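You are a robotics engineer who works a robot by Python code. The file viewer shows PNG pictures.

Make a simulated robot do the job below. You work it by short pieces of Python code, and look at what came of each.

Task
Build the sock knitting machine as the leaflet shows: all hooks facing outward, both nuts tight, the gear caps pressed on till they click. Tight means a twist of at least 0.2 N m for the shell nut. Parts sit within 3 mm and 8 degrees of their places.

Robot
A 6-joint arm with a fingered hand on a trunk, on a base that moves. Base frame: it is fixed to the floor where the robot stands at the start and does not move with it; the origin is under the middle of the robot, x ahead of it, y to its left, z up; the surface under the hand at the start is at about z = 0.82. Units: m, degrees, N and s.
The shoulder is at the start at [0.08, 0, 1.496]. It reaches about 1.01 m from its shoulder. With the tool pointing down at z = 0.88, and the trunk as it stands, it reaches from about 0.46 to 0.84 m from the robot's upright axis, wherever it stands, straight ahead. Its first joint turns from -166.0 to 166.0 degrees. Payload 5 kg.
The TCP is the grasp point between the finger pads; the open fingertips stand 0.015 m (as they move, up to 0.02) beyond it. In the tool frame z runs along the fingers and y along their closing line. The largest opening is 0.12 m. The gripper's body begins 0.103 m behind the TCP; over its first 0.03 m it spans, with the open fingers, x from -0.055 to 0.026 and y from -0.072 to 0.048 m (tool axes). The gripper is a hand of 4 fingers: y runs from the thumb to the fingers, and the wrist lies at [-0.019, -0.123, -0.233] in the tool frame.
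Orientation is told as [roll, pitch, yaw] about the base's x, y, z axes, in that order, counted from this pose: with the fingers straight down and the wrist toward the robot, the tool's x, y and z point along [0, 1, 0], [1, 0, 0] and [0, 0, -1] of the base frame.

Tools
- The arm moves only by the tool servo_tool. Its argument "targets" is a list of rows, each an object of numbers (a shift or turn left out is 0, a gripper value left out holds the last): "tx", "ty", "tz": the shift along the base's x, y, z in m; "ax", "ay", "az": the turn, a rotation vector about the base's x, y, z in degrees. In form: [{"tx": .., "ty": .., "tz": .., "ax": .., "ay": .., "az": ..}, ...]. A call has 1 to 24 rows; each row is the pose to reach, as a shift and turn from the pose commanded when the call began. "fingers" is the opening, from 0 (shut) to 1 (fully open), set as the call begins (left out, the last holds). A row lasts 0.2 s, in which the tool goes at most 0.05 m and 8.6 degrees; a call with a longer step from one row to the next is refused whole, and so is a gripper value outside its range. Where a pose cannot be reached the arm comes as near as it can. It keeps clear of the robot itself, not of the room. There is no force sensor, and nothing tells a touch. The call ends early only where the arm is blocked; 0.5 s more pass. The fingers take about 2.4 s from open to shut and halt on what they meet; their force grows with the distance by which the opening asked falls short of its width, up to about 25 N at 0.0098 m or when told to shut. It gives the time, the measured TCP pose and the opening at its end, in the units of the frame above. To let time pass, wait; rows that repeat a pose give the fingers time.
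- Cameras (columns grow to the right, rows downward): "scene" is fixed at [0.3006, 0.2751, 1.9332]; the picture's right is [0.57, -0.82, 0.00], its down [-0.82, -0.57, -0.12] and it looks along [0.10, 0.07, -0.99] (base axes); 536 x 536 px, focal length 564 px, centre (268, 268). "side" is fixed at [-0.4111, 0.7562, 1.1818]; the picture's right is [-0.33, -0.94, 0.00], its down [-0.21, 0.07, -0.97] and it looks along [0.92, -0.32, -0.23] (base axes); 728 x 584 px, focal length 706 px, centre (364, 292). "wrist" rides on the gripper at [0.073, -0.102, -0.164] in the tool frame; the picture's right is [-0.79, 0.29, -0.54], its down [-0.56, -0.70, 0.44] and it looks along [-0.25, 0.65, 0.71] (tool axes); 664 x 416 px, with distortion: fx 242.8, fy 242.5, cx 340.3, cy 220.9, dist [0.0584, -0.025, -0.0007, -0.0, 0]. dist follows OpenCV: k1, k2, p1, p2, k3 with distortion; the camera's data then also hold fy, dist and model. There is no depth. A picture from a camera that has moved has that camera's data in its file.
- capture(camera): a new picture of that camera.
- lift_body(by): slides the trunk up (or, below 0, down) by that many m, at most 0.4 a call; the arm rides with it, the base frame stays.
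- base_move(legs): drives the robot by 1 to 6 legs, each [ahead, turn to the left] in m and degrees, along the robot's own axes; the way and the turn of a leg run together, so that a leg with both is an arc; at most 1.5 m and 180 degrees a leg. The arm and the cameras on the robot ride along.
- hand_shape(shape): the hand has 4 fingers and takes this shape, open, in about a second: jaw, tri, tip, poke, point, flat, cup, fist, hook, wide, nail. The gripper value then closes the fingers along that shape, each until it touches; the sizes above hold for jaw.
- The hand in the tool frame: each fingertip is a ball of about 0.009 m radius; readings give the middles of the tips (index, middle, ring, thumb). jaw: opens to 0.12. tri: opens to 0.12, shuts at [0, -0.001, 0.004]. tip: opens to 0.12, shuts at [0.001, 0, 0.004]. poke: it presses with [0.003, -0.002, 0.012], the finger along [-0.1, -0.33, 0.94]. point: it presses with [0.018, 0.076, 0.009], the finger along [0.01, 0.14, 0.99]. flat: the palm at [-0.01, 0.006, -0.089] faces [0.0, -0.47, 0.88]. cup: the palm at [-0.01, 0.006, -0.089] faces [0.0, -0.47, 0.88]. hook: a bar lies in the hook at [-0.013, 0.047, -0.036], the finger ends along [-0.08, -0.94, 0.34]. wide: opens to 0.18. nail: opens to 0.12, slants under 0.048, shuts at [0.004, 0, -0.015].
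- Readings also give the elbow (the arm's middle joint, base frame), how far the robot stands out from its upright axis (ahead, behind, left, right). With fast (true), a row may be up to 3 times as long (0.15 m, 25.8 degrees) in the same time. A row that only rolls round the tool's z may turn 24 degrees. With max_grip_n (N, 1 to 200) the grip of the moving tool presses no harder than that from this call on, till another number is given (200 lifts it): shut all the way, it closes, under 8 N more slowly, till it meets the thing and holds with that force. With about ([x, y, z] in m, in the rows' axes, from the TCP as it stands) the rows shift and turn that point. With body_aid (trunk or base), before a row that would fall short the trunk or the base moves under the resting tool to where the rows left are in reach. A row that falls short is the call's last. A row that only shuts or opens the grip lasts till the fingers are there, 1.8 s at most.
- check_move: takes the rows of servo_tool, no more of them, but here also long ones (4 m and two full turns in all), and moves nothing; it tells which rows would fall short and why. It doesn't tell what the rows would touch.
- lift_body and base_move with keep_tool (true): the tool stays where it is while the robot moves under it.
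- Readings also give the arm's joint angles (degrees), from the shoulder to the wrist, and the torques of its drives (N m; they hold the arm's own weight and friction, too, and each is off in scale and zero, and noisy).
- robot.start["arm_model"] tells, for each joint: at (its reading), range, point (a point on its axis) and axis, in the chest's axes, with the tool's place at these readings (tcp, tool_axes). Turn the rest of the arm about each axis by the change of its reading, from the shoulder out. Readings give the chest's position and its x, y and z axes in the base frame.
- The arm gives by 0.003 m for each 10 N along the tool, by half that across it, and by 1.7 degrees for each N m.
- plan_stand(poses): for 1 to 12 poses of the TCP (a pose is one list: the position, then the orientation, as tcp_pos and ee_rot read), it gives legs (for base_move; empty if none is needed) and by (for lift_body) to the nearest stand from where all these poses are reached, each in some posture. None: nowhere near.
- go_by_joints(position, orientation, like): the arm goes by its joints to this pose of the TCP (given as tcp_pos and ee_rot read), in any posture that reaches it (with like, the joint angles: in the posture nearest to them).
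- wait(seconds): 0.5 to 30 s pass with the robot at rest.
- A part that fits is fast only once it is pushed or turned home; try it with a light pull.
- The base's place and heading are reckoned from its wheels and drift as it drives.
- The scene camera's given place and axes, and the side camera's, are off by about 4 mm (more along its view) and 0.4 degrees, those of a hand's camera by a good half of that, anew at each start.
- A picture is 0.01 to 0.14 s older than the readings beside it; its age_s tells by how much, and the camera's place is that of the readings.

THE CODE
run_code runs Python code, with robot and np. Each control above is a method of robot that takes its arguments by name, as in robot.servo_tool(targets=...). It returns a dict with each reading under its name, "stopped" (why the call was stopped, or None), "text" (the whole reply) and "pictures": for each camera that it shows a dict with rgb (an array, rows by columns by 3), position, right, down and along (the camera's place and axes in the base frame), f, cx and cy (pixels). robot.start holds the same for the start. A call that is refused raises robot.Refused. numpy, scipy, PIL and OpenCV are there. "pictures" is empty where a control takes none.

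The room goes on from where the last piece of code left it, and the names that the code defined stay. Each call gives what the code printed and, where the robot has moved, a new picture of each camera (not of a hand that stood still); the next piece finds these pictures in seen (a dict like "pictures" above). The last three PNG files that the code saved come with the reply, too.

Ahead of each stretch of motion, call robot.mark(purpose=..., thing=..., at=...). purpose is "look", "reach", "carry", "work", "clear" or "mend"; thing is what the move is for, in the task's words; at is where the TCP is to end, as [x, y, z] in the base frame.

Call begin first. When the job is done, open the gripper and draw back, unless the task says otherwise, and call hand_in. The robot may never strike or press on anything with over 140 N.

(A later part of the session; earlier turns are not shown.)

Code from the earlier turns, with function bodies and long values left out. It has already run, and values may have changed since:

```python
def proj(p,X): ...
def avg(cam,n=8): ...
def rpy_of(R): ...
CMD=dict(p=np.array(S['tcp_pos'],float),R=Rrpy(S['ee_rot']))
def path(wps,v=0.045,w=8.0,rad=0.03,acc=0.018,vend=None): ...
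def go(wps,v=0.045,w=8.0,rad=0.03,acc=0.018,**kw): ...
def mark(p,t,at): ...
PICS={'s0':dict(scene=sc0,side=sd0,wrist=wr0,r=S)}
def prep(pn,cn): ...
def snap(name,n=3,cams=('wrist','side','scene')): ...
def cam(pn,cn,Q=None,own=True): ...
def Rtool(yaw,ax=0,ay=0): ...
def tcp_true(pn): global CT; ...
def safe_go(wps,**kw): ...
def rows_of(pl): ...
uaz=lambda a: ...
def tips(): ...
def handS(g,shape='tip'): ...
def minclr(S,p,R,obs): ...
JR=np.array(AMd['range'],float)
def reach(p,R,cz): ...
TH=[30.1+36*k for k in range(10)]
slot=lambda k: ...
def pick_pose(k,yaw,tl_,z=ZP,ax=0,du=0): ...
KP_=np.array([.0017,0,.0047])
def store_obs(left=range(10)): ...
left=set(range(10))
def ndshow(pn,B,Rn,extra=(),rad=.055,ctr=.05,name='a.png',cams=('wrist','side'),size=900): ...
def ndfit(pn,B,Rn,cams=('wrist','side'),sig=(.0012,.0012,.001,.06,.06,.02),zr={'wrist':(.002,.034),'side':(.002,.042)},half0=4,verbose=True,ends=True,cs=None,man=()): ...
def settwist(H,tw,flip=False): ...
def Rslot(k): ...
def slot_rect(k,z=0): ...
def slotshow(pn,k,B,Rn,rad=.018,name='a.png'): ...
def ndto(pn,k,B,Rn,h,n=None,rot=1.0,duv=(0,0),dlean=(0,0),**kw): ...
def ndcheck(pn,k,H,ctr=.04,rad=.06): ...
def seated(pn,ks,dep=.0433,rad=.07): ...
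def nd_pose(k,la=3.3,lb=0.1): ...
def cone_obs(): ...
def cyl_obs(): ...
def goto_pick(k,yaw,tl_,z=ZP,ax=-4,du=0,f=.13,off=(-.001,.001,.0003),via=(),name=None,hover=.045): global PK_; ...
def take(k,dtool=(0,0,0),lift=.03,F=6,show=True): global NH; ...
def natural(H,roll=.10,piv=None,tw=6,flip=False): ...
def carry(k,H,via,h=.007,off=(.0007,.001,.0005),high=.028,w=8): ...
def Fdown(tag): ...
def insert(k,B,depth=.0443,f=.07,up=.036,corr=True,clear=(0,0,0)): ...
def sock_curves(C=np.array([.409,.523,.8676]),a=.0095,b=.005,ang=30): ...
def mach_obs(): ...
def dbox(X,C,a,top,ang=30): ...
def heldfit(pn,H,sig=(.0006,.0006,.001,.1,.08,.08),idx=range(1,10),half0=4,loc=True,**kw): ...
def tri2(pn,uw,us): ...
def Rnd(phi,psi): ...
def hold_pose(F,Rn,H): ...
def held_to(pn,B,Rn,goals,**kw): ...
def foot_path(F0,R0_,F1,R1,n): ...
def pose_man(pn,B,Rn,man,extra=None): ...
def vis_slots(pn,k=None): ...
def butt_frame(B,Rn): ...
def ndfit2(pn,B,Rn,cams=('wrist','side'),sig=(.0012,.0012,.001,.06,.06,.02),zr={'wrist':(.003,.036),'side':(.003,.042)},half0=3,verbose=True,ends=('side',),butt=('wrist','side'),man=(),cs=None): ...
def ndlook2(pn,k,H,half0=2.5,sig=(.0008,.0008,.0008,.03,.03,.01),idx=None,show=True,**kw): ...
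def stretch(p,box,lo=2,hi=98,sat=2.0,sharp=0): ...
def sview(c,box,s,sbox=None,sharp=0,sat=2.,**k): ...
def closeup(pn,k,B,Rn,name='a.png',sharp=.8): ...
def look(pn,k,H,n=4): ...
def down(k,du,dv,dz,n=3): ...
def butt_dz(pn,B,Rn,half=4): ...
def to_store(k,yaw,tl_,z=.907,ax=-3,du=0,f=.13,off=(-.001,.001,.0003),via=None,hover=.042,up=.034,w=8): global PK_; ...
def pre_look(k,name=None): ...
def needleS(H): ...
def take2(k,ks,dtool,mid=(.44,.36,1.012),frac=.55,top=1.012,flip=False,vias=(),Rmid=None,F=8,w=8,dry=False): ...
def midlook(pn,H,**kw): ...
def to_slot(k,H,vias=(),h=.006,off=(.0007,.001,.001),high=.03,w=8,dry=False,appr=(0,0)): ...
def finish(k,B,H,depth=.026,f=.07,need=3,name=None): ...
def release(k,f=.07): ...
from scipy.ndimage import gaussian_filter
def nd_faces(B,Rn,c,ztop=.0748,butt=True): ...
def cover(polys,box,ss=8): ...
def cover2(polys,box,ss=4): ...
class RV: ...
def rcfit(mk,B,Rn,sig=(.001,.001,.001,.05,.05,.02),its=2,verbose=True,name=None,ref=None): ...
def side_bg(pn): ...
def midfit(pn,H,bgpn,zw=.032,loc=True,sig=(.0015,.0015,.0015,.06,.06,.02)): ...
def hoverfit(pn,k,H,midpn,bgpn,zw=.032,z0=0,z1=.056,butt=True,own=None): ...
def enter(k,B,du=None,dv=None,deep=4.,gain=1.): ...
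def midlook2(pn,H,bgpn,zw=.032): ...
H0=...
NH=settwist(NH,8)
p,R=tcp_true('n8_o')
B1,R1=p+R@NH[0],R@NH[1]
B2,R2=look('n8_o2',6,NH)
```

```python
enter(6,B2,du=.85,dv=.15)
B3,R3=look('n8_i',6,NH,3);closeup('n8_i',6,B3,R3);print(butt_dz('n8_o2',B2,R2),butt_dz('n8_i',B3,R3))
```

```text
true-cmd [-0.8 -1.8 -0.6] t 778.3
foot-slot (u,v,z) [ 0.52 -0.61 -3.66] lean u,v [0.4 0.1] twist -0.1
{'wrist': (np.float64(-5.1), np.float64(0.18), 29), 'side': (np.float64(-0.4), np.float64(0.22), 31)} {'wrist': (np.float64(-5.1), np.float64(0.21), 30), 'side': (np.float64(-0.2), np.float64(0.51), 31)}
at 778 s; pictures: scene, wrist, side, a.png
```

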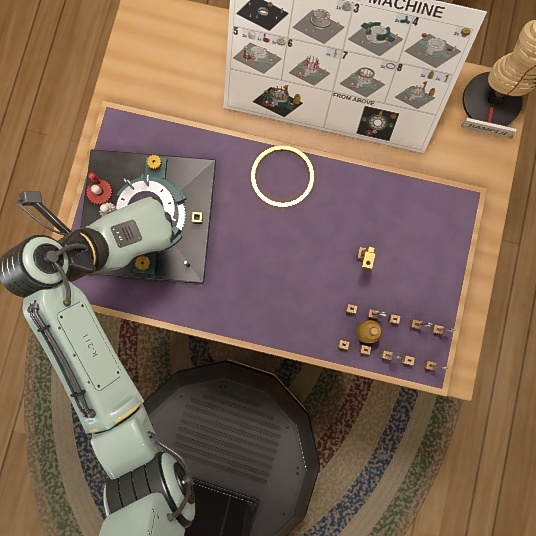

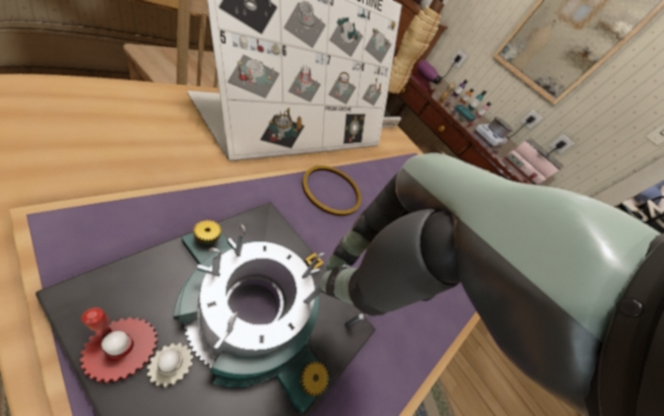

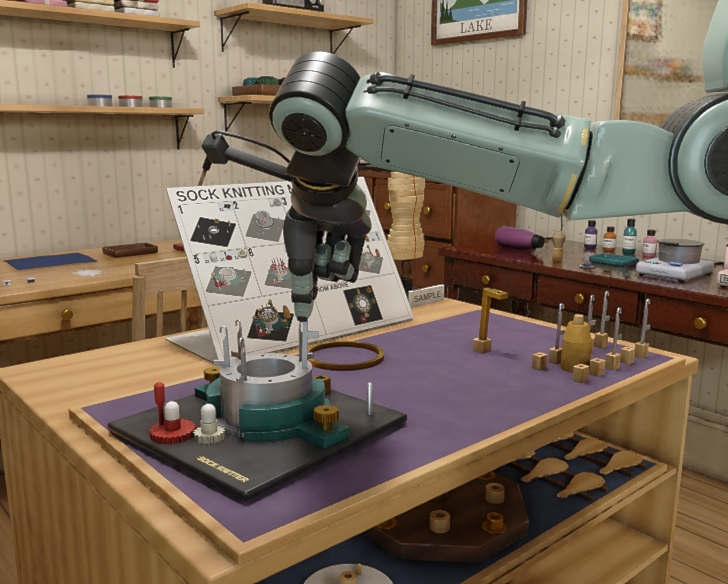

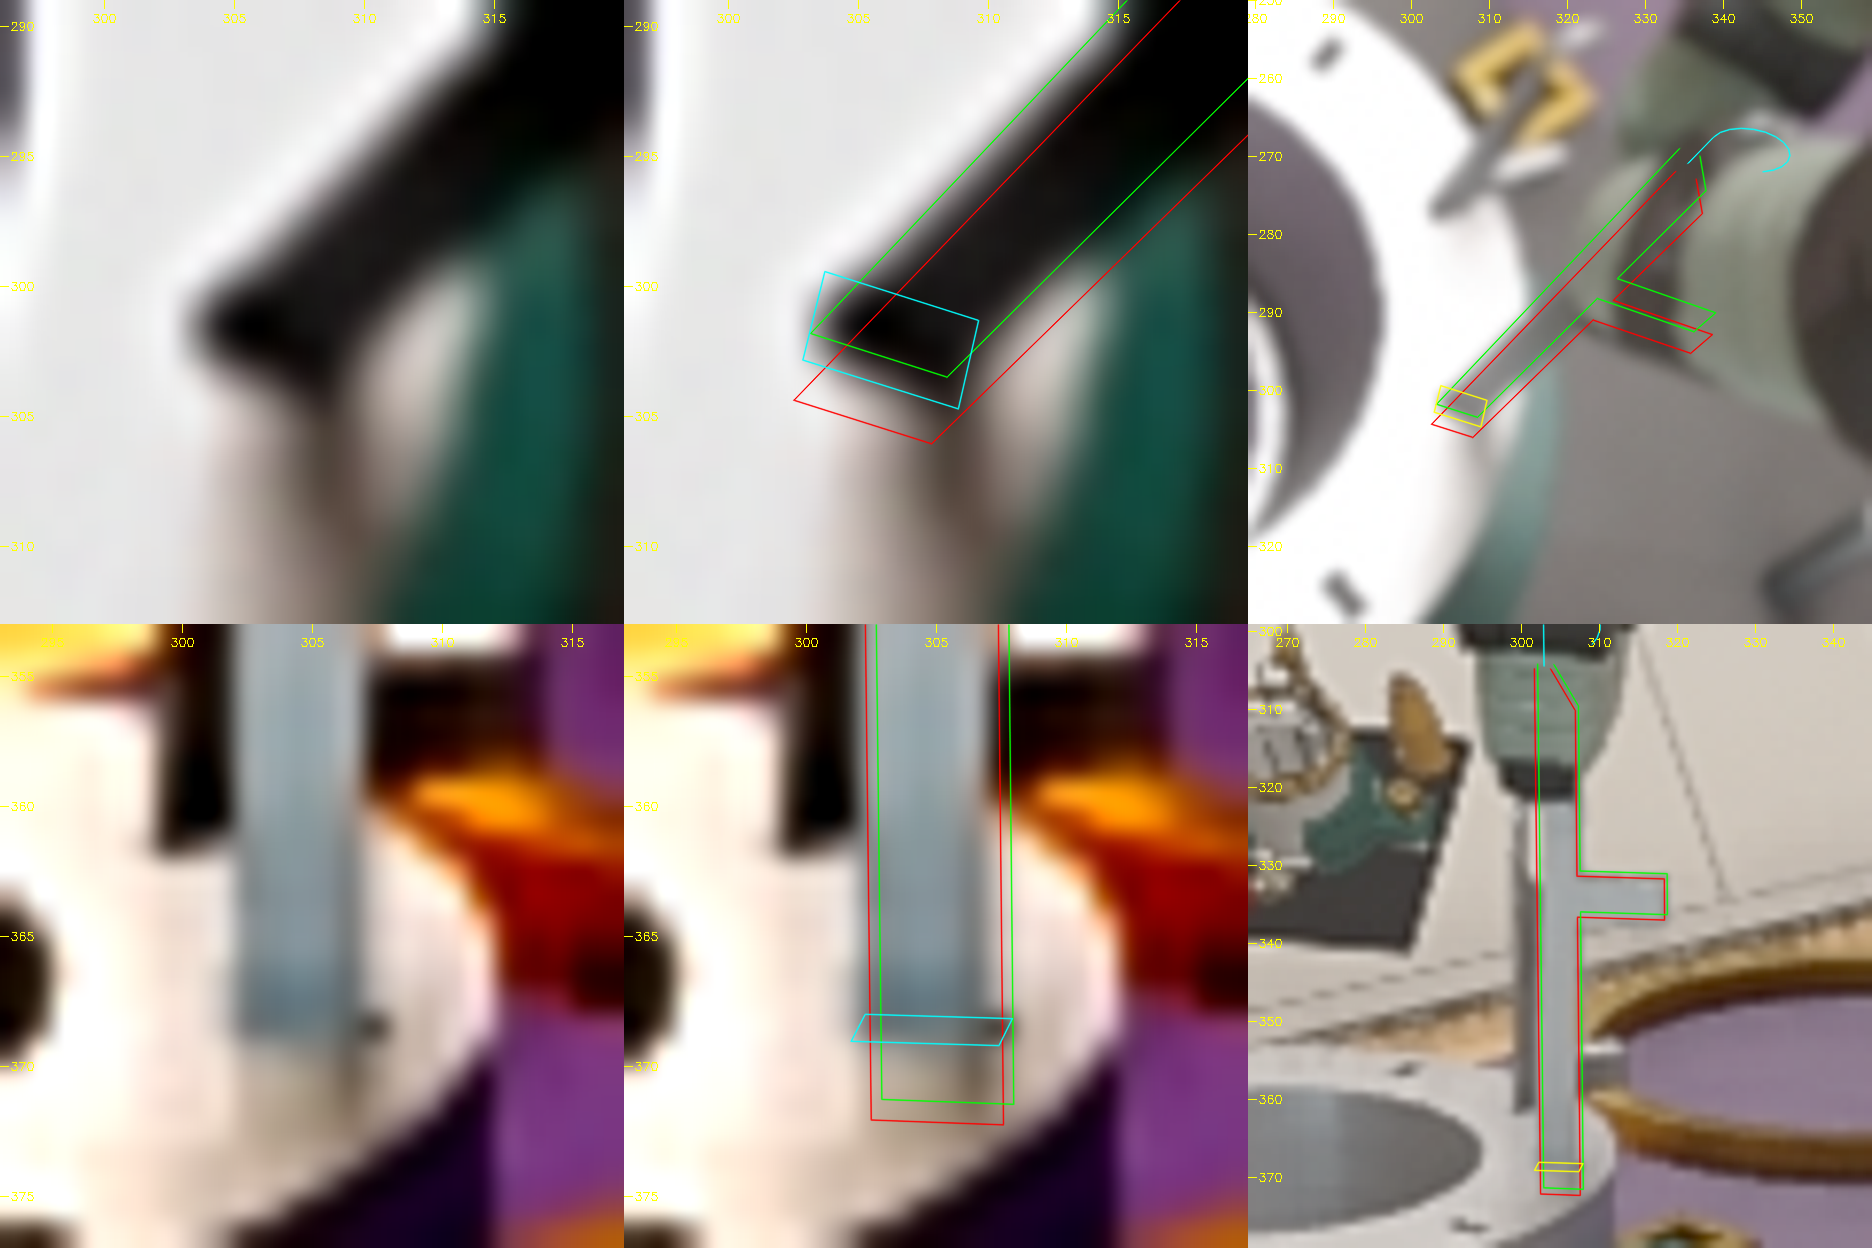

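```python
def slip(pn,B,Rn,bgpn,rng=np.arange(-3,12.1,.5)):
    """axial slip (mm, + = needle higher than if unslipped), from the butt in the side picture against an empty background"""
    c=cam(pn,'side');bg=side_bg(bgpn)['f32'];f=c['f32'];P=proj(c,B+np.array([(u,0,z) for u in(.002,.018) for z in(.037,.066)])@Rn.T)
    box=tuple(int(v) for v in np.r_[np.floor(P.min(0)-2),np.ceil(P.max(0)+2)]);x0,y0,x1,y1=box;I=f[y0:y1,x0:x1].reshape(-1,3);G=bg[y0:y1,x0:x1].reshape(-1,3);E=[]
    for d in rng:
        fc=[gaussian_filter(cover2(q,box),.45).ravel() for q in nd_faces(B+Rn[:,2]*d*1e-3,Rn,c,ztop=.09) if len(q)];a=np.minimum(sum(fc),1);e=0
        for ch in range(3):
            A=np.stack(fc+[(1-a)*G[:,ch]],1);r=A@np.linalg.lstsq(A,I[:,ch],rcond=None)[0]-I[:,ch];e+=np.minimum(r**2,900).mean()
        E.append(np.sqrt(e/3))
    E=np.array(E);j=E.argmin();return float(rng[j]),round(float(E[j]),1),round(float(np.median(E)),1)
print(slip('n8_o2',B2,R2,'n8_m'),slip('n8_i',B3,R3,'n8_m'))
def finish(k,B,H,bgpn,depth=.034,f=.07,need=3):
    e=(B-slot(k));ob=cyl_obs();ob.pop('cyl')
    for d in np.arange(depth,.011,-.001):
        p=CMD['p']+[-e[0]*.6,-e[1]*.6,-e[2]-d];c=minclr(handS(19+f*120+2),p,CMD['R'],ob)
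        if c[1]>=need: break
    print('depth',round(d*1e3),c);mark('carry','needle',p);go([(p,None,.011)],quiet=True)
    pn='s%d_d'%k;B4,R4=look(pn,k,H,2);dz=slip(pn,B4,R4,bgpn);print(np.round((B4-slot(k))@Rslot(k)*1e3,1),dz);ndshow(pn,B4,R4,name='b.png',size=700)
    if abs(dz[0])<2.1 and dz[1]<.85*dz[2]: release(k,f)
    else: print('NOT RELEASED')
finish(6,B3,NH,'n8_m')
```

```text
(-0.5, 12.0, 15.0) (-0.5, 10.5, 13.3)
depth 22 ('h7', 3)
true-cmd [-0.5 -0.8 -0.8] t 779.2
[ -0.9  -0.3 -22.2] (-0.5, 13.2, 16.2)
at 781 s; pictures: scene, wrist, side, b.png, a.png
```

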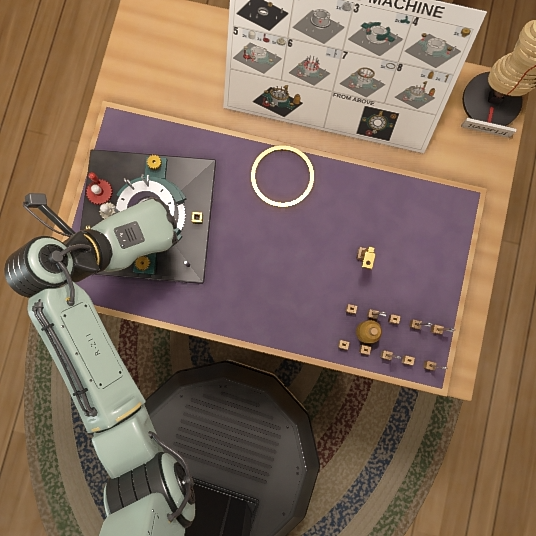

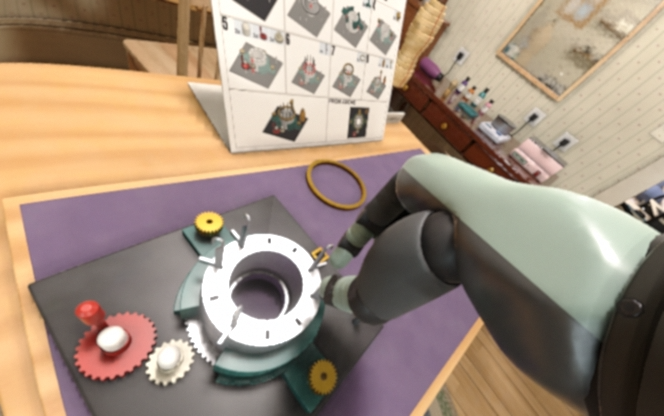

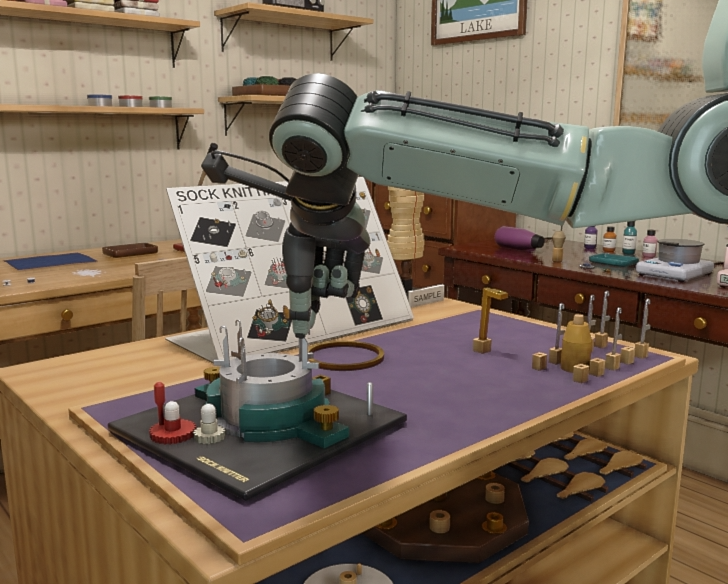

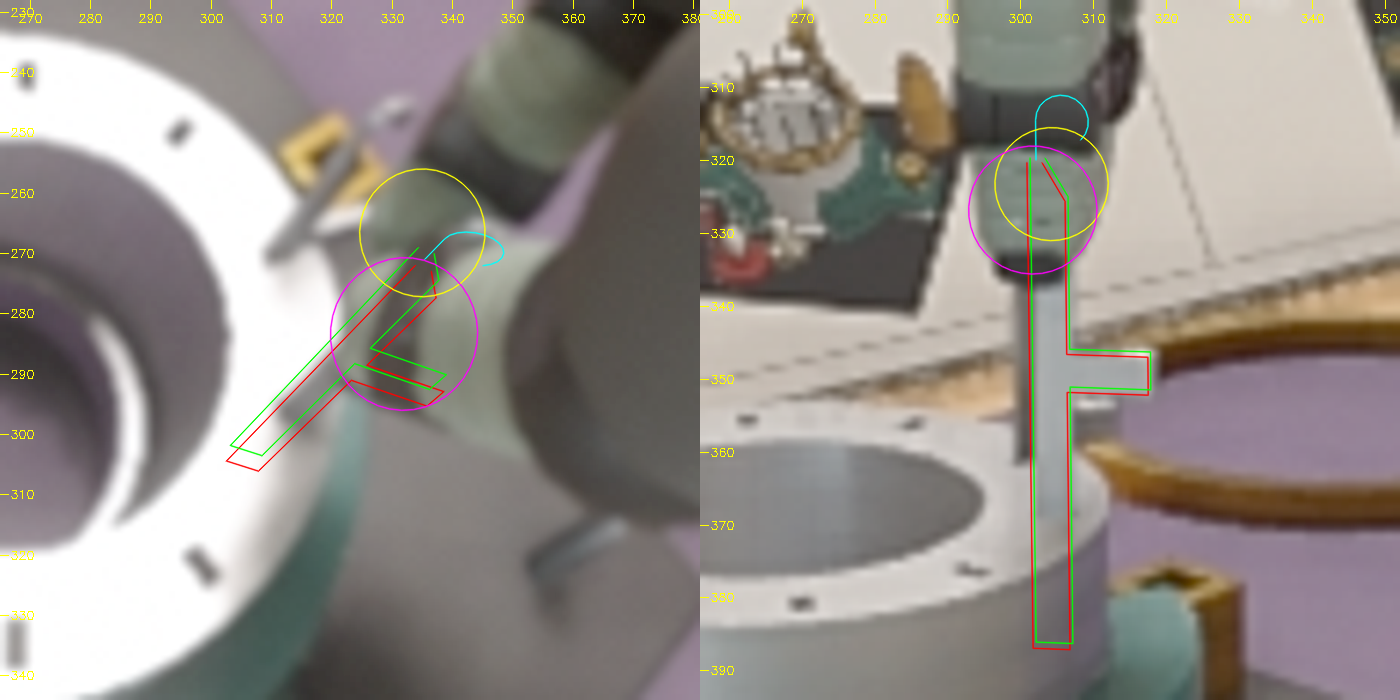

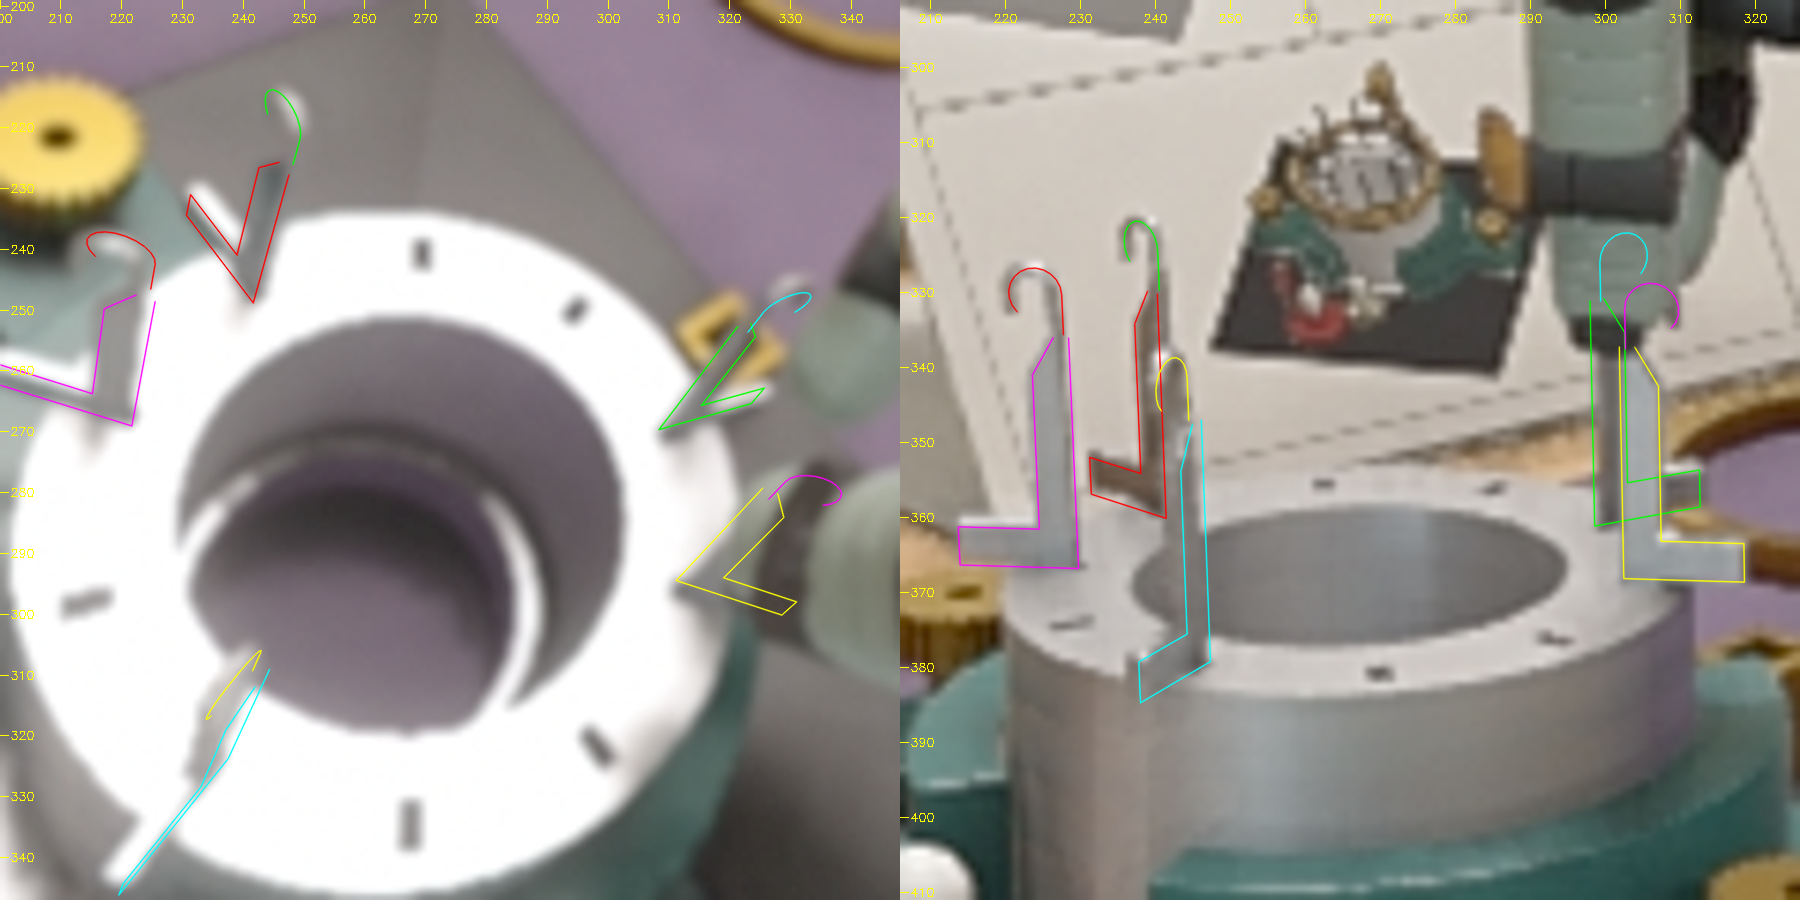

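```python
for k in(3,4):
  for tl_,ax in((12,0),(18,-3),(18,0),(25,0),(32,0)):
    o=[]
    for yaw,dz in((-160,0),(-160,.03),(-160,.05),(-150,0),(-150,.03),(-130,.05),(-110,.06),(-110,.1),(-90,.1)):
        p,R=pick_pose(k,yaw,tl_,.907,ax);m,q,d=reach(p+[0,0,dz],R,1.558);o.append('%d+%d: %.0f %.3f'%(yaw,dz*1e3,m,d))
    print(k,tl_,ax,' | '.join(o))
p,R=pick_pose(3,-160,18,.907,0);print(np.round(reach(p,R,1.558)[1]),JR.tolist())
for k in(2,4,5):
    for tl_ in(15,21,28,35):
        R=Rtool(TH[k]-98,-3,tl_);ob=cyl_obs();ob.pop('cyl')
        if k==4: ob['h5']=(slot(5)+uaz(TH[5])*.003,.004,.955)
        print(k,tl_,[(d,minclr(handS(29),slot(k)+[0,0,.074-d*1e-3]-R@KP_,R,ob)) for d in(12,16,20)],np.round(reach(slot(k)+[0,0,.11],R,1.558)[::2],2))
```

```text
3 12 0 -160+0: 6 0.720 | -160+30: 0 0.702 | -160+50: -3 0.691 | -150+0: 7 0.703 | -150+30: 2 0.685 | -130+50: 6 0.635 | -110+60: 14 0.590 | -110+100: 9 0.566 | -90+100: 21 0.530
3 18 -3 -160+0: 8 0.730 | -160+30: 1 0.713 | -160+50: -2 0.702 | -150+0: 8 0.711 | -150+30: 3 0.693 | -130+50: 8 0.637 | -110+60: 18 0.586 | -110+100: 13 0.562 | -90+100: 27 0.521
3 18 0 -160+0: 7 0.717 | -160+30: 2 0.700 | -160+50: -2 0.688 | -150+0: 8 0.698 | -150+30: 4 0.680 | -130+50: 9 0.626 | -110+60: 19 0.578 | -110+100: 14 0.553 | -90+100: 27 0.517
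3 25 0 -160+0: 4 0.718 | -160+30: 3 0.700 | -160+50: -0 0.688 | -150+0: 10 0.696 | -150+30: 6 0.677 | -130+50: 12 0.619 | -110+60: 24 0.569 | -110+100: 19 0.542 | -90+100: 34 0.506
3 32 0 -160+0: -2 0.722 | -160+30: 3 0.703 | -160+50: 2 0.691 | -150+0: 8 0.698 | -150+30: 8 0.679 | -130+50: 16 0.616 | -110+60: 30 0.563 | -110+100: 25 0.536 | -90+100: 38 0.500
4 12 0 -160+0: 12 0.736 | -160+30: 5 0.719 | -160+50: 1 0.708 | -150+0: 12 0.718 | -150+30: 6 0.701 | -130+50: 9 0.650 | -110+60: 18 0.605 | -110+100: 13 0.581 | -90+100: 25 0.546
4 18 -3 -160+0: 9 0.745 | -160+30: 6 0.728 | -160+50: 2 0.717 | -150+0: 13 0.724 | -150+30: 7 0.707 | -130+50: 12 0.650 | -110+60: 22 0.599 | -110+100: 17 0.575 | -90+100: 31 0.536
4 18 0 -160+0: 11 0.732 | -160+30: 6 0.715 | -160+50: 2 0.704 | -150+0: 13 0.712 | -150+30: 8 0.694 | -130+50: 12 0.640 | -110+60: 22 0.592 | -110+100: 17 0.568 | -90+100: 30 0.532
4 25 0 -160+0: 6 0.731 | -160+30: 7 0.713 | -160+50: 4 0.702 | -150+0: 14 0.709 | -150+30: 10 0.690 | -130+50: 16 0.631 | -110+60: 28 0.581 | -110+100: 23 0.555 | -90+100: 37 0.521
4 32 0 -160+0: -1 0.734 | -160+30: 4 0.715 | -160+50: 6 0.703 | -150+0: 10 0.709 | -150+30: 12 0.690 | -130+50: 20 0.627 | -110+60: 34 0.575 | -110+100: 29 0.548 | -90+100: 41 0.515
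[  20.   31.    0.   47.  -29. -108.  162.] [[-164.0, 164.0], [-66.0, 124.0], [0.0, 0.0], [2.0, 147.0], [-164.0, 164.0], [-115.0, 115.0], [-172.0, 172.0]]
2 15 [(12, ('h3', 7)), (16, ('h3', 4)), (20, ('h3', 2))] [41.57  0.53]
2 21 [(12, ('h3', 6)), (16, ('h3', 4)), (20, ('h3', 2))] [42.82  0.52]
2 28 [(12, ('h3', 6)), (16, ('h3', 4)), (20, ('h3', 1))] [41.82  0.52]
2 35 [(12, ('h3', 6)), (16, ('h3', 4)), (20, ('h3', 1))] [41.8   0.52]
4 15 [(12, ('h5', 7)), (16, ('h5', 4)), (20, ('h5', 2))] [30.85  0.55]
4 21 [(12, ('h5', 6)), (16, ('h5', 4)), (20, ('h5', 2))] [28.84  0.57]
4 28 [(12, ('h5', 6)), (16, ('h5', 4)), (20, ('h5', 1))] [26.82  0.59]
4 35 [(12, ('h5', 6)), (16, ('h5', 4)), (20, ('h5', 1))] [25.1   0.61]
5 15 [(12, ('h6', 7)), (16, ('h6', 4)), (20, ('h6', 2))] [10.27  0.62]
5 21 [(12, ('h6', 6)), (16, ('h6', 4)), (20, ('h6', 2))] [8.26 0.64]
5 28 [(12, ('h6', 6)), (16, ('h6', 4)), (20, ('h6', 1))] [6.54 0.67]
5 35 [(12, ('h6', 6)), (16, ('h6', 4)), (20, ('h6', 1))] [5.59 0.7 ]
at 781 s; pictures: none, as the robot has not moved
```

```python
def flip_in(k,yaw=-156,tl_=18,ax=-1,off=(.0008,.0012,.0008),up=.026,first=()):
    global PK_
    p,R=pick_pose(k,yaw,tl_,.907,ax);tg=p+np.array(off);PK_=(k,p,R)
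    wps=[(CMD['p']+[0,0,up],CMD['R'],.02)]+list(first)+[(np.array([.455,.30,.985]),Rtool(-72,-2,15)),(tg+[0,.02,.056],Rtool(-122,ax,tl_)),(tg+[0,0,.032],Rtool(yaw+13,ax,tl_),.016),(tg,R,.009)]
    pl=path(wps,rad=.02);ob={**store_obs(left-{k}),**cyl_obs()};ob2={n:v for n,v in store_obs({k}).items() if n in('n%d'%k,'hk%d'%k)}
    for p_,R_ in pl: print(np.round(p_,3),np.round(rpy_of(R_)),round(reach(p_,R_,1.558)[0]),minclr(handS(35),p_,R_,ob),minclr(handS(35),p_,R_,ob2))
    print(robot.check_move(targets=rows_of(pl[-24:]))['text'][:300]);return wps,tg
wps,tg=flip_in(3)
```

```text
[0.345 0.558 0.977] [  9.  -4. -32.] 20 ('h7', 12) ('n3', 466)
[0.35  0.546 0.989] [ 10.  -4. -34.] 18 ('h6', 20) ('n3', 456)
[0.364 0.513 0.989] [ 11.  -4. -39.] 18 ('h6', 30) ('n3', 423)
[0.381 0.474 0.988] [ 11.  -4. -46.] 17 ('h7', 59) ('n3', 382)
[0.398 0.434 0.987] [ 12.  -3. -52.] 17 ('h7', 93) ('n3', 343)
[0.415 0.394 0.987] [ 13.  -3. -58.] 18 ('h7', 130) ('n3', 304)
[0.432 0.354 0.986] [ 14.  -3. -64.] 18 ('arm', 130) ('n3', 262)
[0.449 0.314 0.985] [ 15.  -2. -70.] 18 ('arm', 94) ('n3', 223)
[0.458 0.278 0.983] [ 15.  -2. -77.] 17 ('arm', 65) ('n3', 189)
[0.463 0.245 0.981] [ 16.  -2. -85.] 16 ('arm', 47) ('n3', 159)
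[0.467 0.212 0.978] [ 16.  -2. -93.] 14 ('arm', 42) ('n3', 131)
[0.472 0.178 0.975] [  17.   -2. -100.] 13 ('arm', 35) ('n3', 102)
[0.476 0.145 0.973] [  17.   -2. -108.] 12 ('hk1', 37) ('n3', 72)
[0.481 0.111 0.97 ] [  18.   -1. -116.] 11 ('hk1', 41) ('hk3', 45)
[0.484 0.083 0.964] [  18.   -1. -123.] 10 ('hk1', 51) ('hk3', 27)
[0.485 0.075 0.957] [  18.   -1. -131.] 7 ('n4', 45) ('hk3', 20)
[0.485 0.068 0.949] [  18.   -1. -139.] 6 ('n4', 38) ('hk3', 12)
[0.485 0.065 0.942] [  18.   -1. -144.] 5 ('n4', 35) ('hk3', 7)
[0.485 0.063 0.934] [  18.   -1. -147.] 5 ('n4', 32) ('hk3', 3)
[0.485 0.063 0.925] [  18.   -1. -151.] 6 ('n4', 32) ('hk3', 3)
[0.485 0.063 0.916] [  18.   -1. -154.] 7 ('hk1', 26) ('n3', 4)
[0.485 0.063 0.912] [  18.   -1. -156.] 7 ('hk1', 23) ('n3', 4)
every row is in reach
fingertips at the last pose, as now bent (base frame): [[0.473, 0.053, 0.907], [0.478, 0.092, 0.966], [0.472, 0.113, 0.964], [0.499, 0.067, 0.908]]
at 781 s; pictures: scene, wrist, side
```

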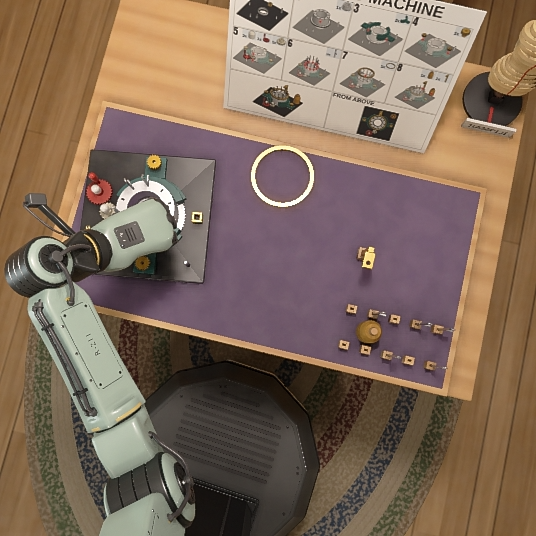

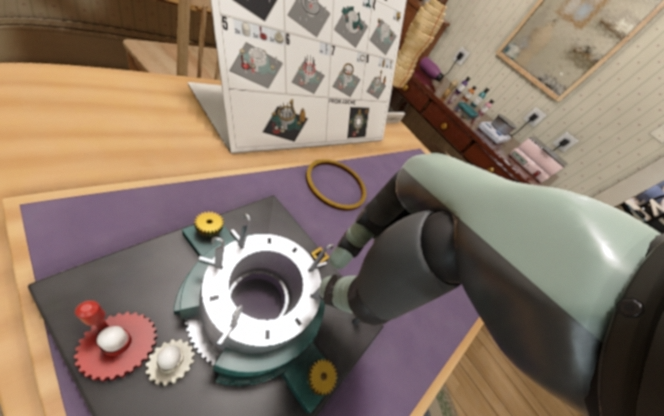

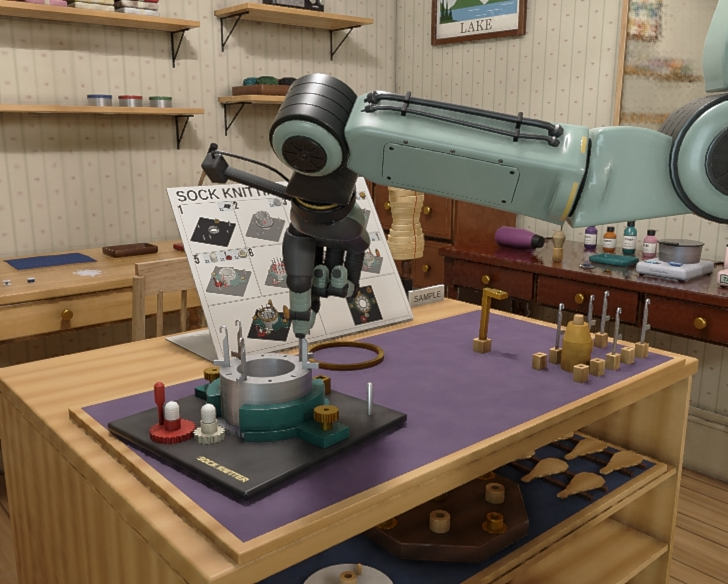

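```python
mark('reach','needle',tg);safe_go(wps,rad=.02,fingers=.17,max_grip_n=20);tips();pre_look(3)
```

```text
t 785.5 tcp [0.4847, 0.0616, 0.9099] [17.9, -1.0, -156.3] err mm [ 0.1 -1.5 -1.8] deg [ 0.09  0.06 -0.15] w 0.0206 stop None
   q [18.9, 30.8, 0.0, 48.0, -30.5, -107.3, 159.0] tq [-0.11, 21.09, 1.18, 8.21, -1.03, -1.08, 0.07] chest [-0.0788, 0.1859, 1.5583]
t 785.5 gap 40.5 w 0.0206 [[0.8, 19.2, 5.6], [0.3, -21.2, 3.1]]
tips in needle frame [[2.1, -17.9, 74.0], [-0.6, 22.5, 75.4]]
at 786 s; pictures: scene, wrist, side, a.png
```

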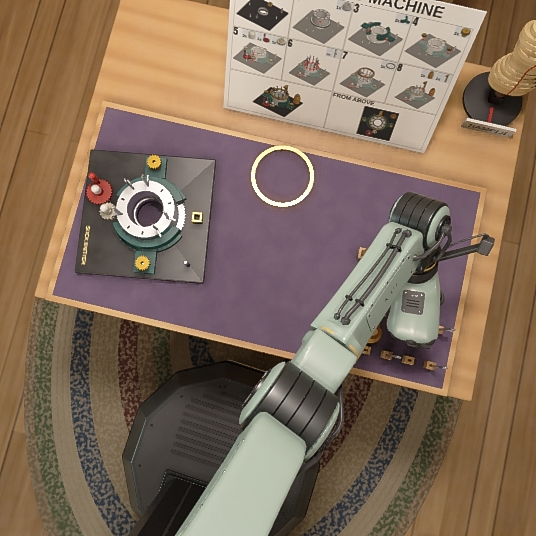

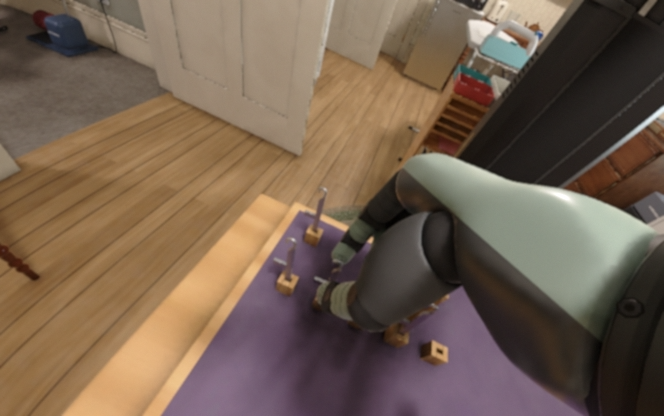

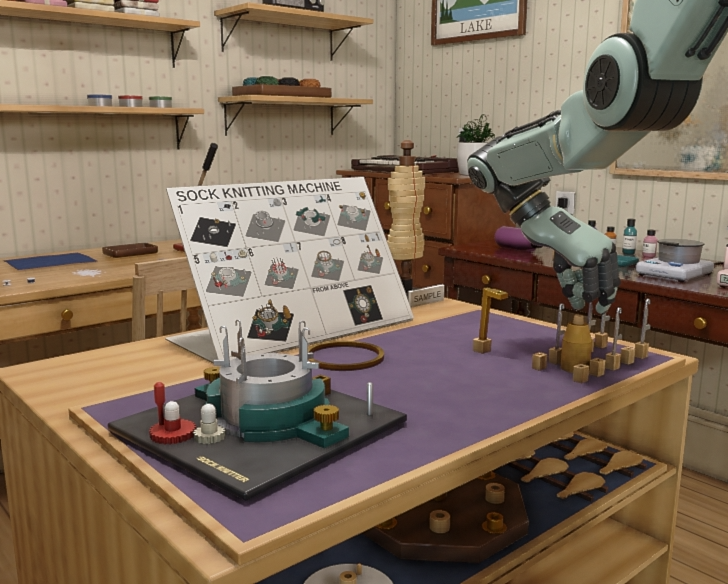

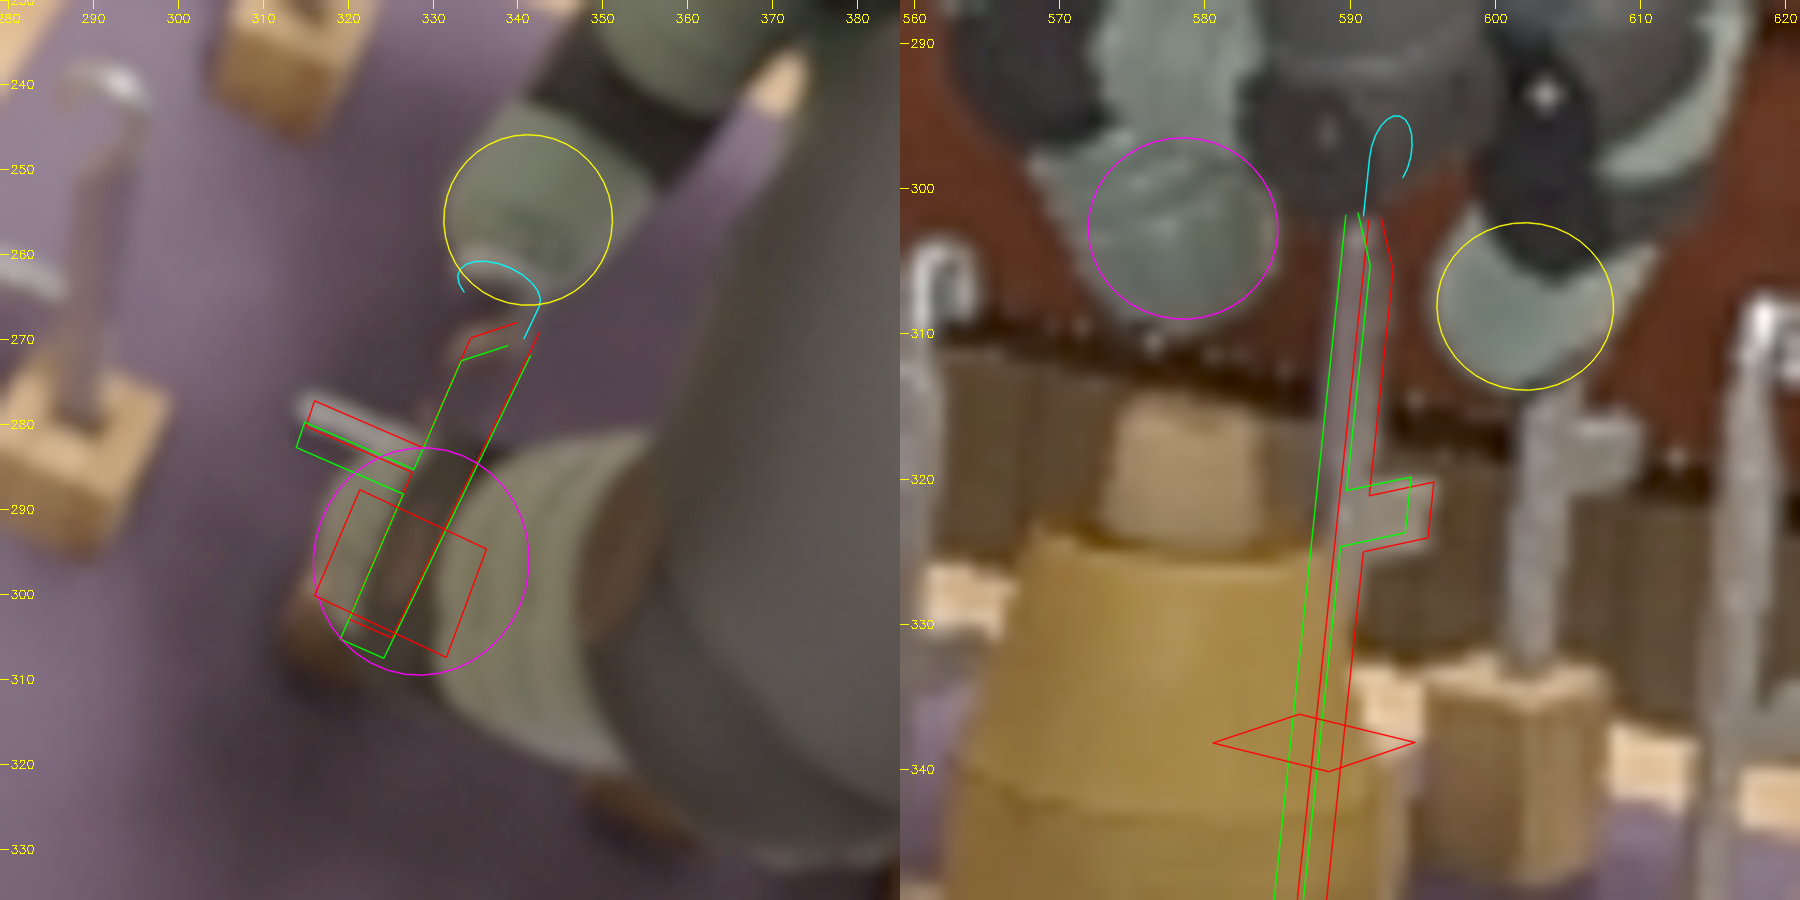

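```python
P0=CMD['p'].copy()
vs=[(P0+[.006,.016,.048],Rtool(-132,-1,20),.02),(np.array([.485,.15,.99]),Rtool(-98,-2,21)),(np.array([.455,.27,1.0]),Rtool(-62,-2,21))]
H0=take2(3,2,(-1.3,3.0,.8),mid=(.425,.40,1.005),Rmid=Rtool(-30,-2,21),vias=vs,flip=True)
NH=midlook2('n3_m',H0,'n3_pre',zw=.017)
```

```text
21 rows [('arm', 23), ('n4', 25), ('blk2', 26)] place rpy [21. -3.  5.] [41.57  0.52]
t 787.3 gap 18.7 w 0.0002 [[3.3, 6.1, 4.7], [-0.4, -12.2, 3.2]]
t 791.9 tcp [0.4222, 0.4002, 1.004] [20.9, -1.6, -30.5] err mm [-2.8  0.2 -1. ] deg [ 0.09  0.36 -0.14] w 0.0002 stop None
   q [-15.0, -8.8, 0.0, 115.6, -26.4, -72.4, 69.7] tq [0.03, 7.92, 1.08, 11.26, -0.86, 1.14, 0.15] chest [-0.0788, 0.1861, 1.5583]
rc [ 0.5  0.7 -0.7] [-0.9  0.5  0.1] foot moved [-0.11 -0.31 -0.68] sd [0.07 0.15 0.24] rms [0.9, 10.3]
in hand: foot [-25.1  -3.7  74.2] axis [ 0.365  0.044 -0.93 ] hook [ 0.925 -0.132  0.357]
at 792 s; pictures: scene, wrist, side, b.png, a.png
```

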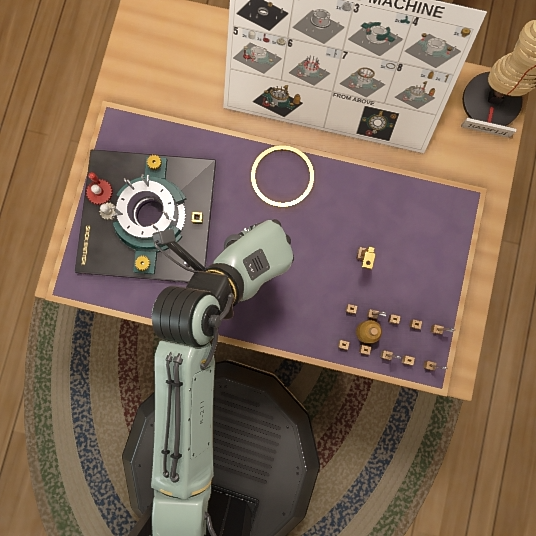

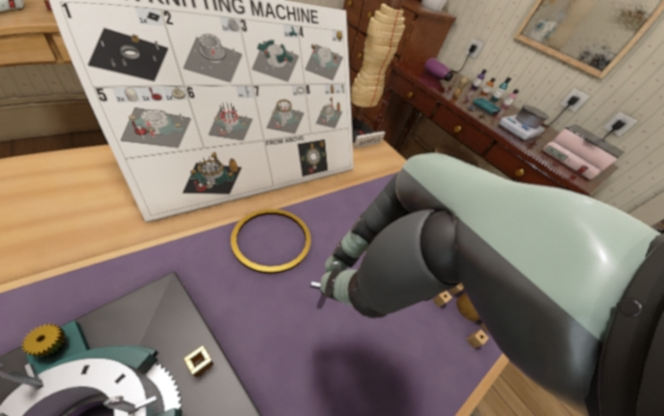

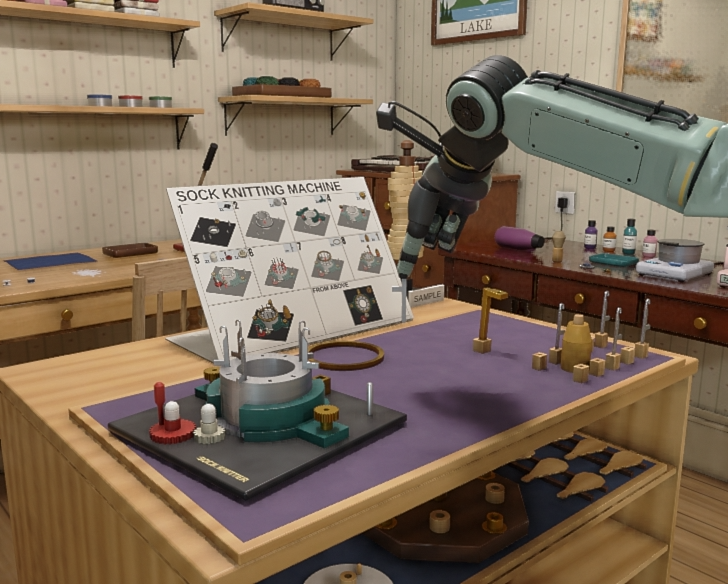

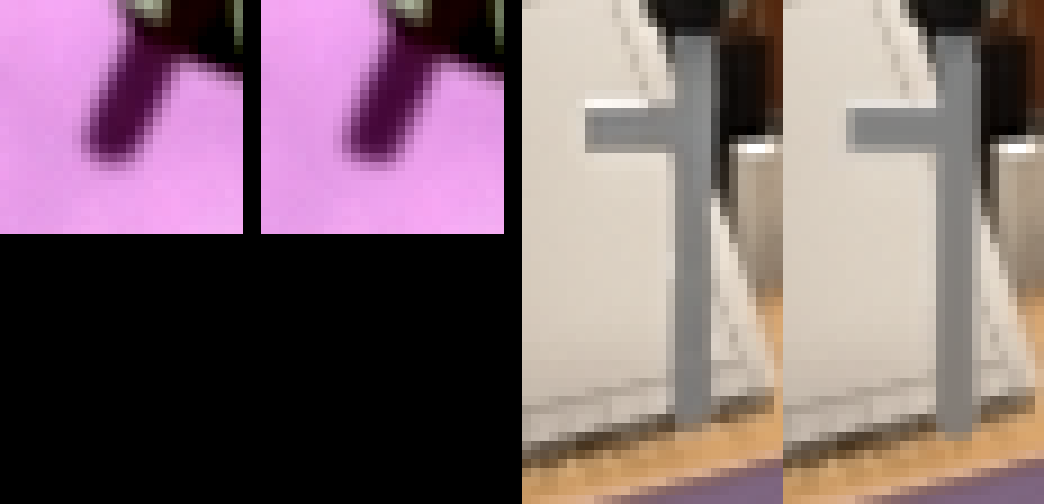

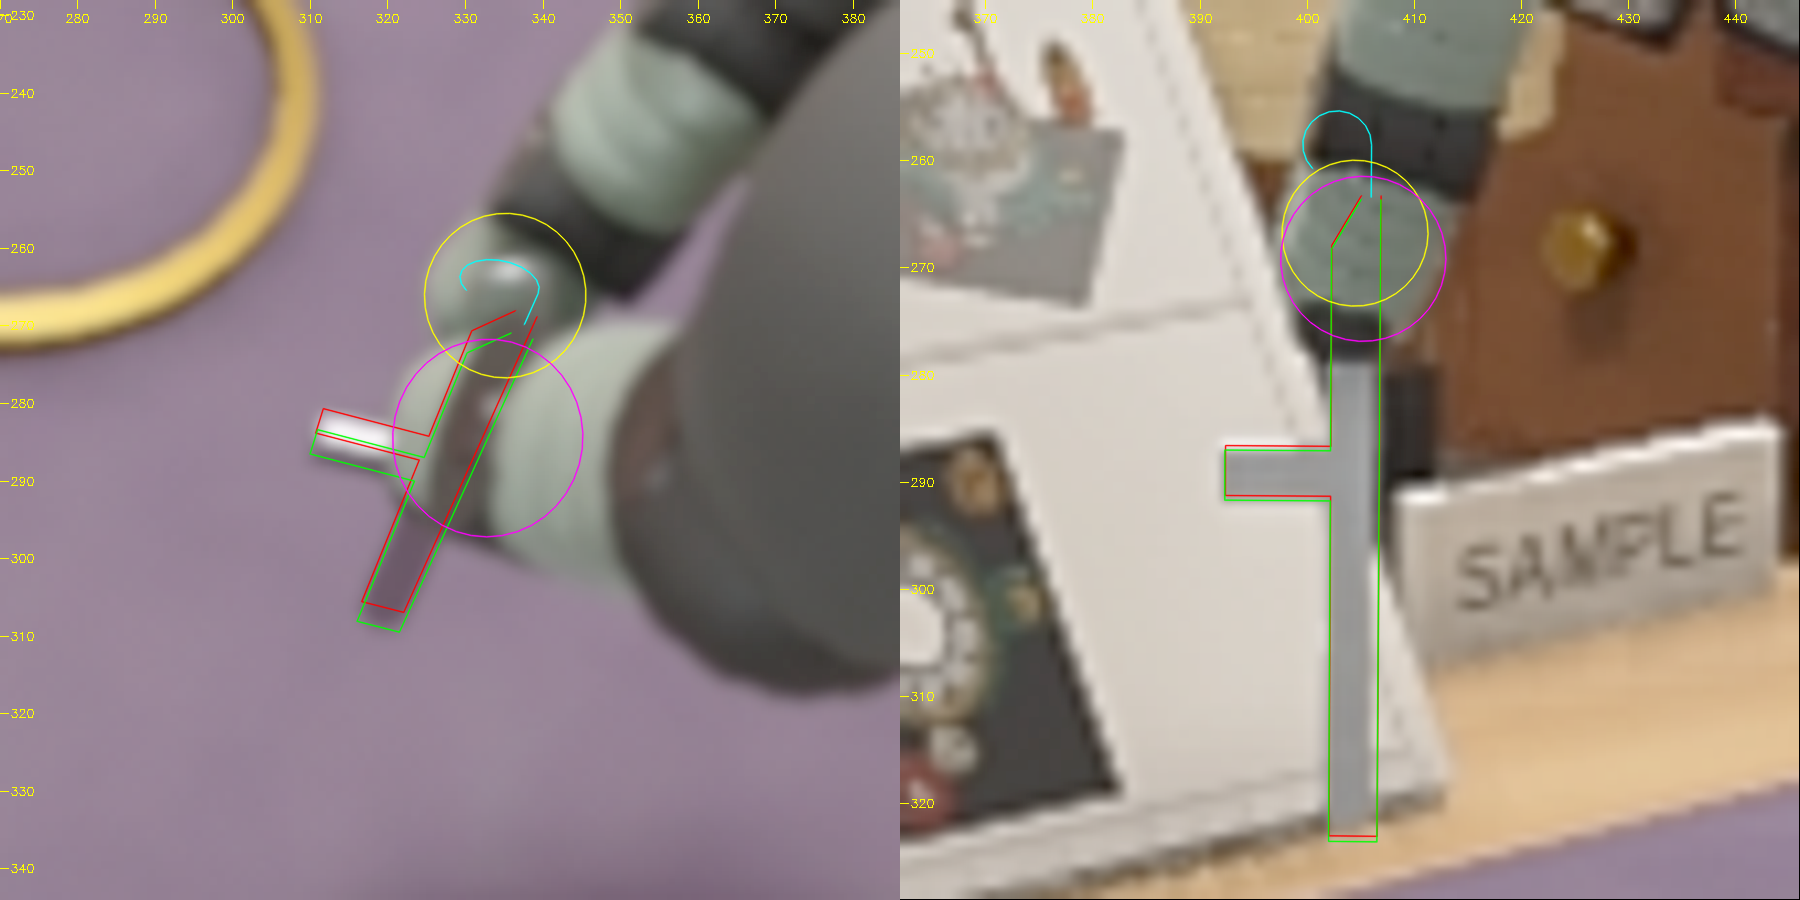

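```python
to_slot(2,NH,vias=[((.385,.52,1.046),.55)],high=.056,appr=(.003,-.02))
B1,R1=look('n3_o',2,NH);print(np.round((B1-slot(2))@Rslot(2)*1e3,2))
B1,R1,NH1=hoverfit('n3_o',2,NH,'n3_m','n3_m',zw=.017)
```

```text
rpy [21.4 -2.5  4.5] 12 rows [('h7', 27), ('h7', 16), ('s1', 41), ('s3', 28), ('s3', 23), ('s3', 21), ('s1', 21), ('s1', 21), ('s1', 22)] ('h7', 16) [38.26  0.5 ]
t 794.7 tcp [0.3568, 0.6435, 0.9897] [21.3, -2.2, 4.0] err mm [ 2.5 -0.4 -0.9] deg [-0.16  0.32 -0.5 ] w 0.0002 stop None
   q [-36.3, 2.8, 0.0, 100.7, -18.9, -63.8, 58.7] tq [-0.18, 13.54, 1.43, 11.78, -0.62, 1.26, 0.21] chest [-0.0786, 0.1863, 1.5583]
true-cmd [ 1.1 -1.4 -1.2] t 794.7
[-0.84 -0.99  5.79]
rc [-1.2  1.3  0.9] [-0.7 -1.1  0.7] foot moved [0.15 0.43 0.95] sd [0.07 0.16 0.26] rms [1.1, 12.7]
in hand: foot [-24.7  -4.1  73.3] axis [ 0.346  0.034 -0.938] hook [ 0.93  -0.143  0.338]
foot-slot (u,v,z) [-0.68 -0.57  6.75] lean u,v [-1.   0.2] twist 0.3
at 795 s; pictures: scene, wrist, side, b.png, a.png
```

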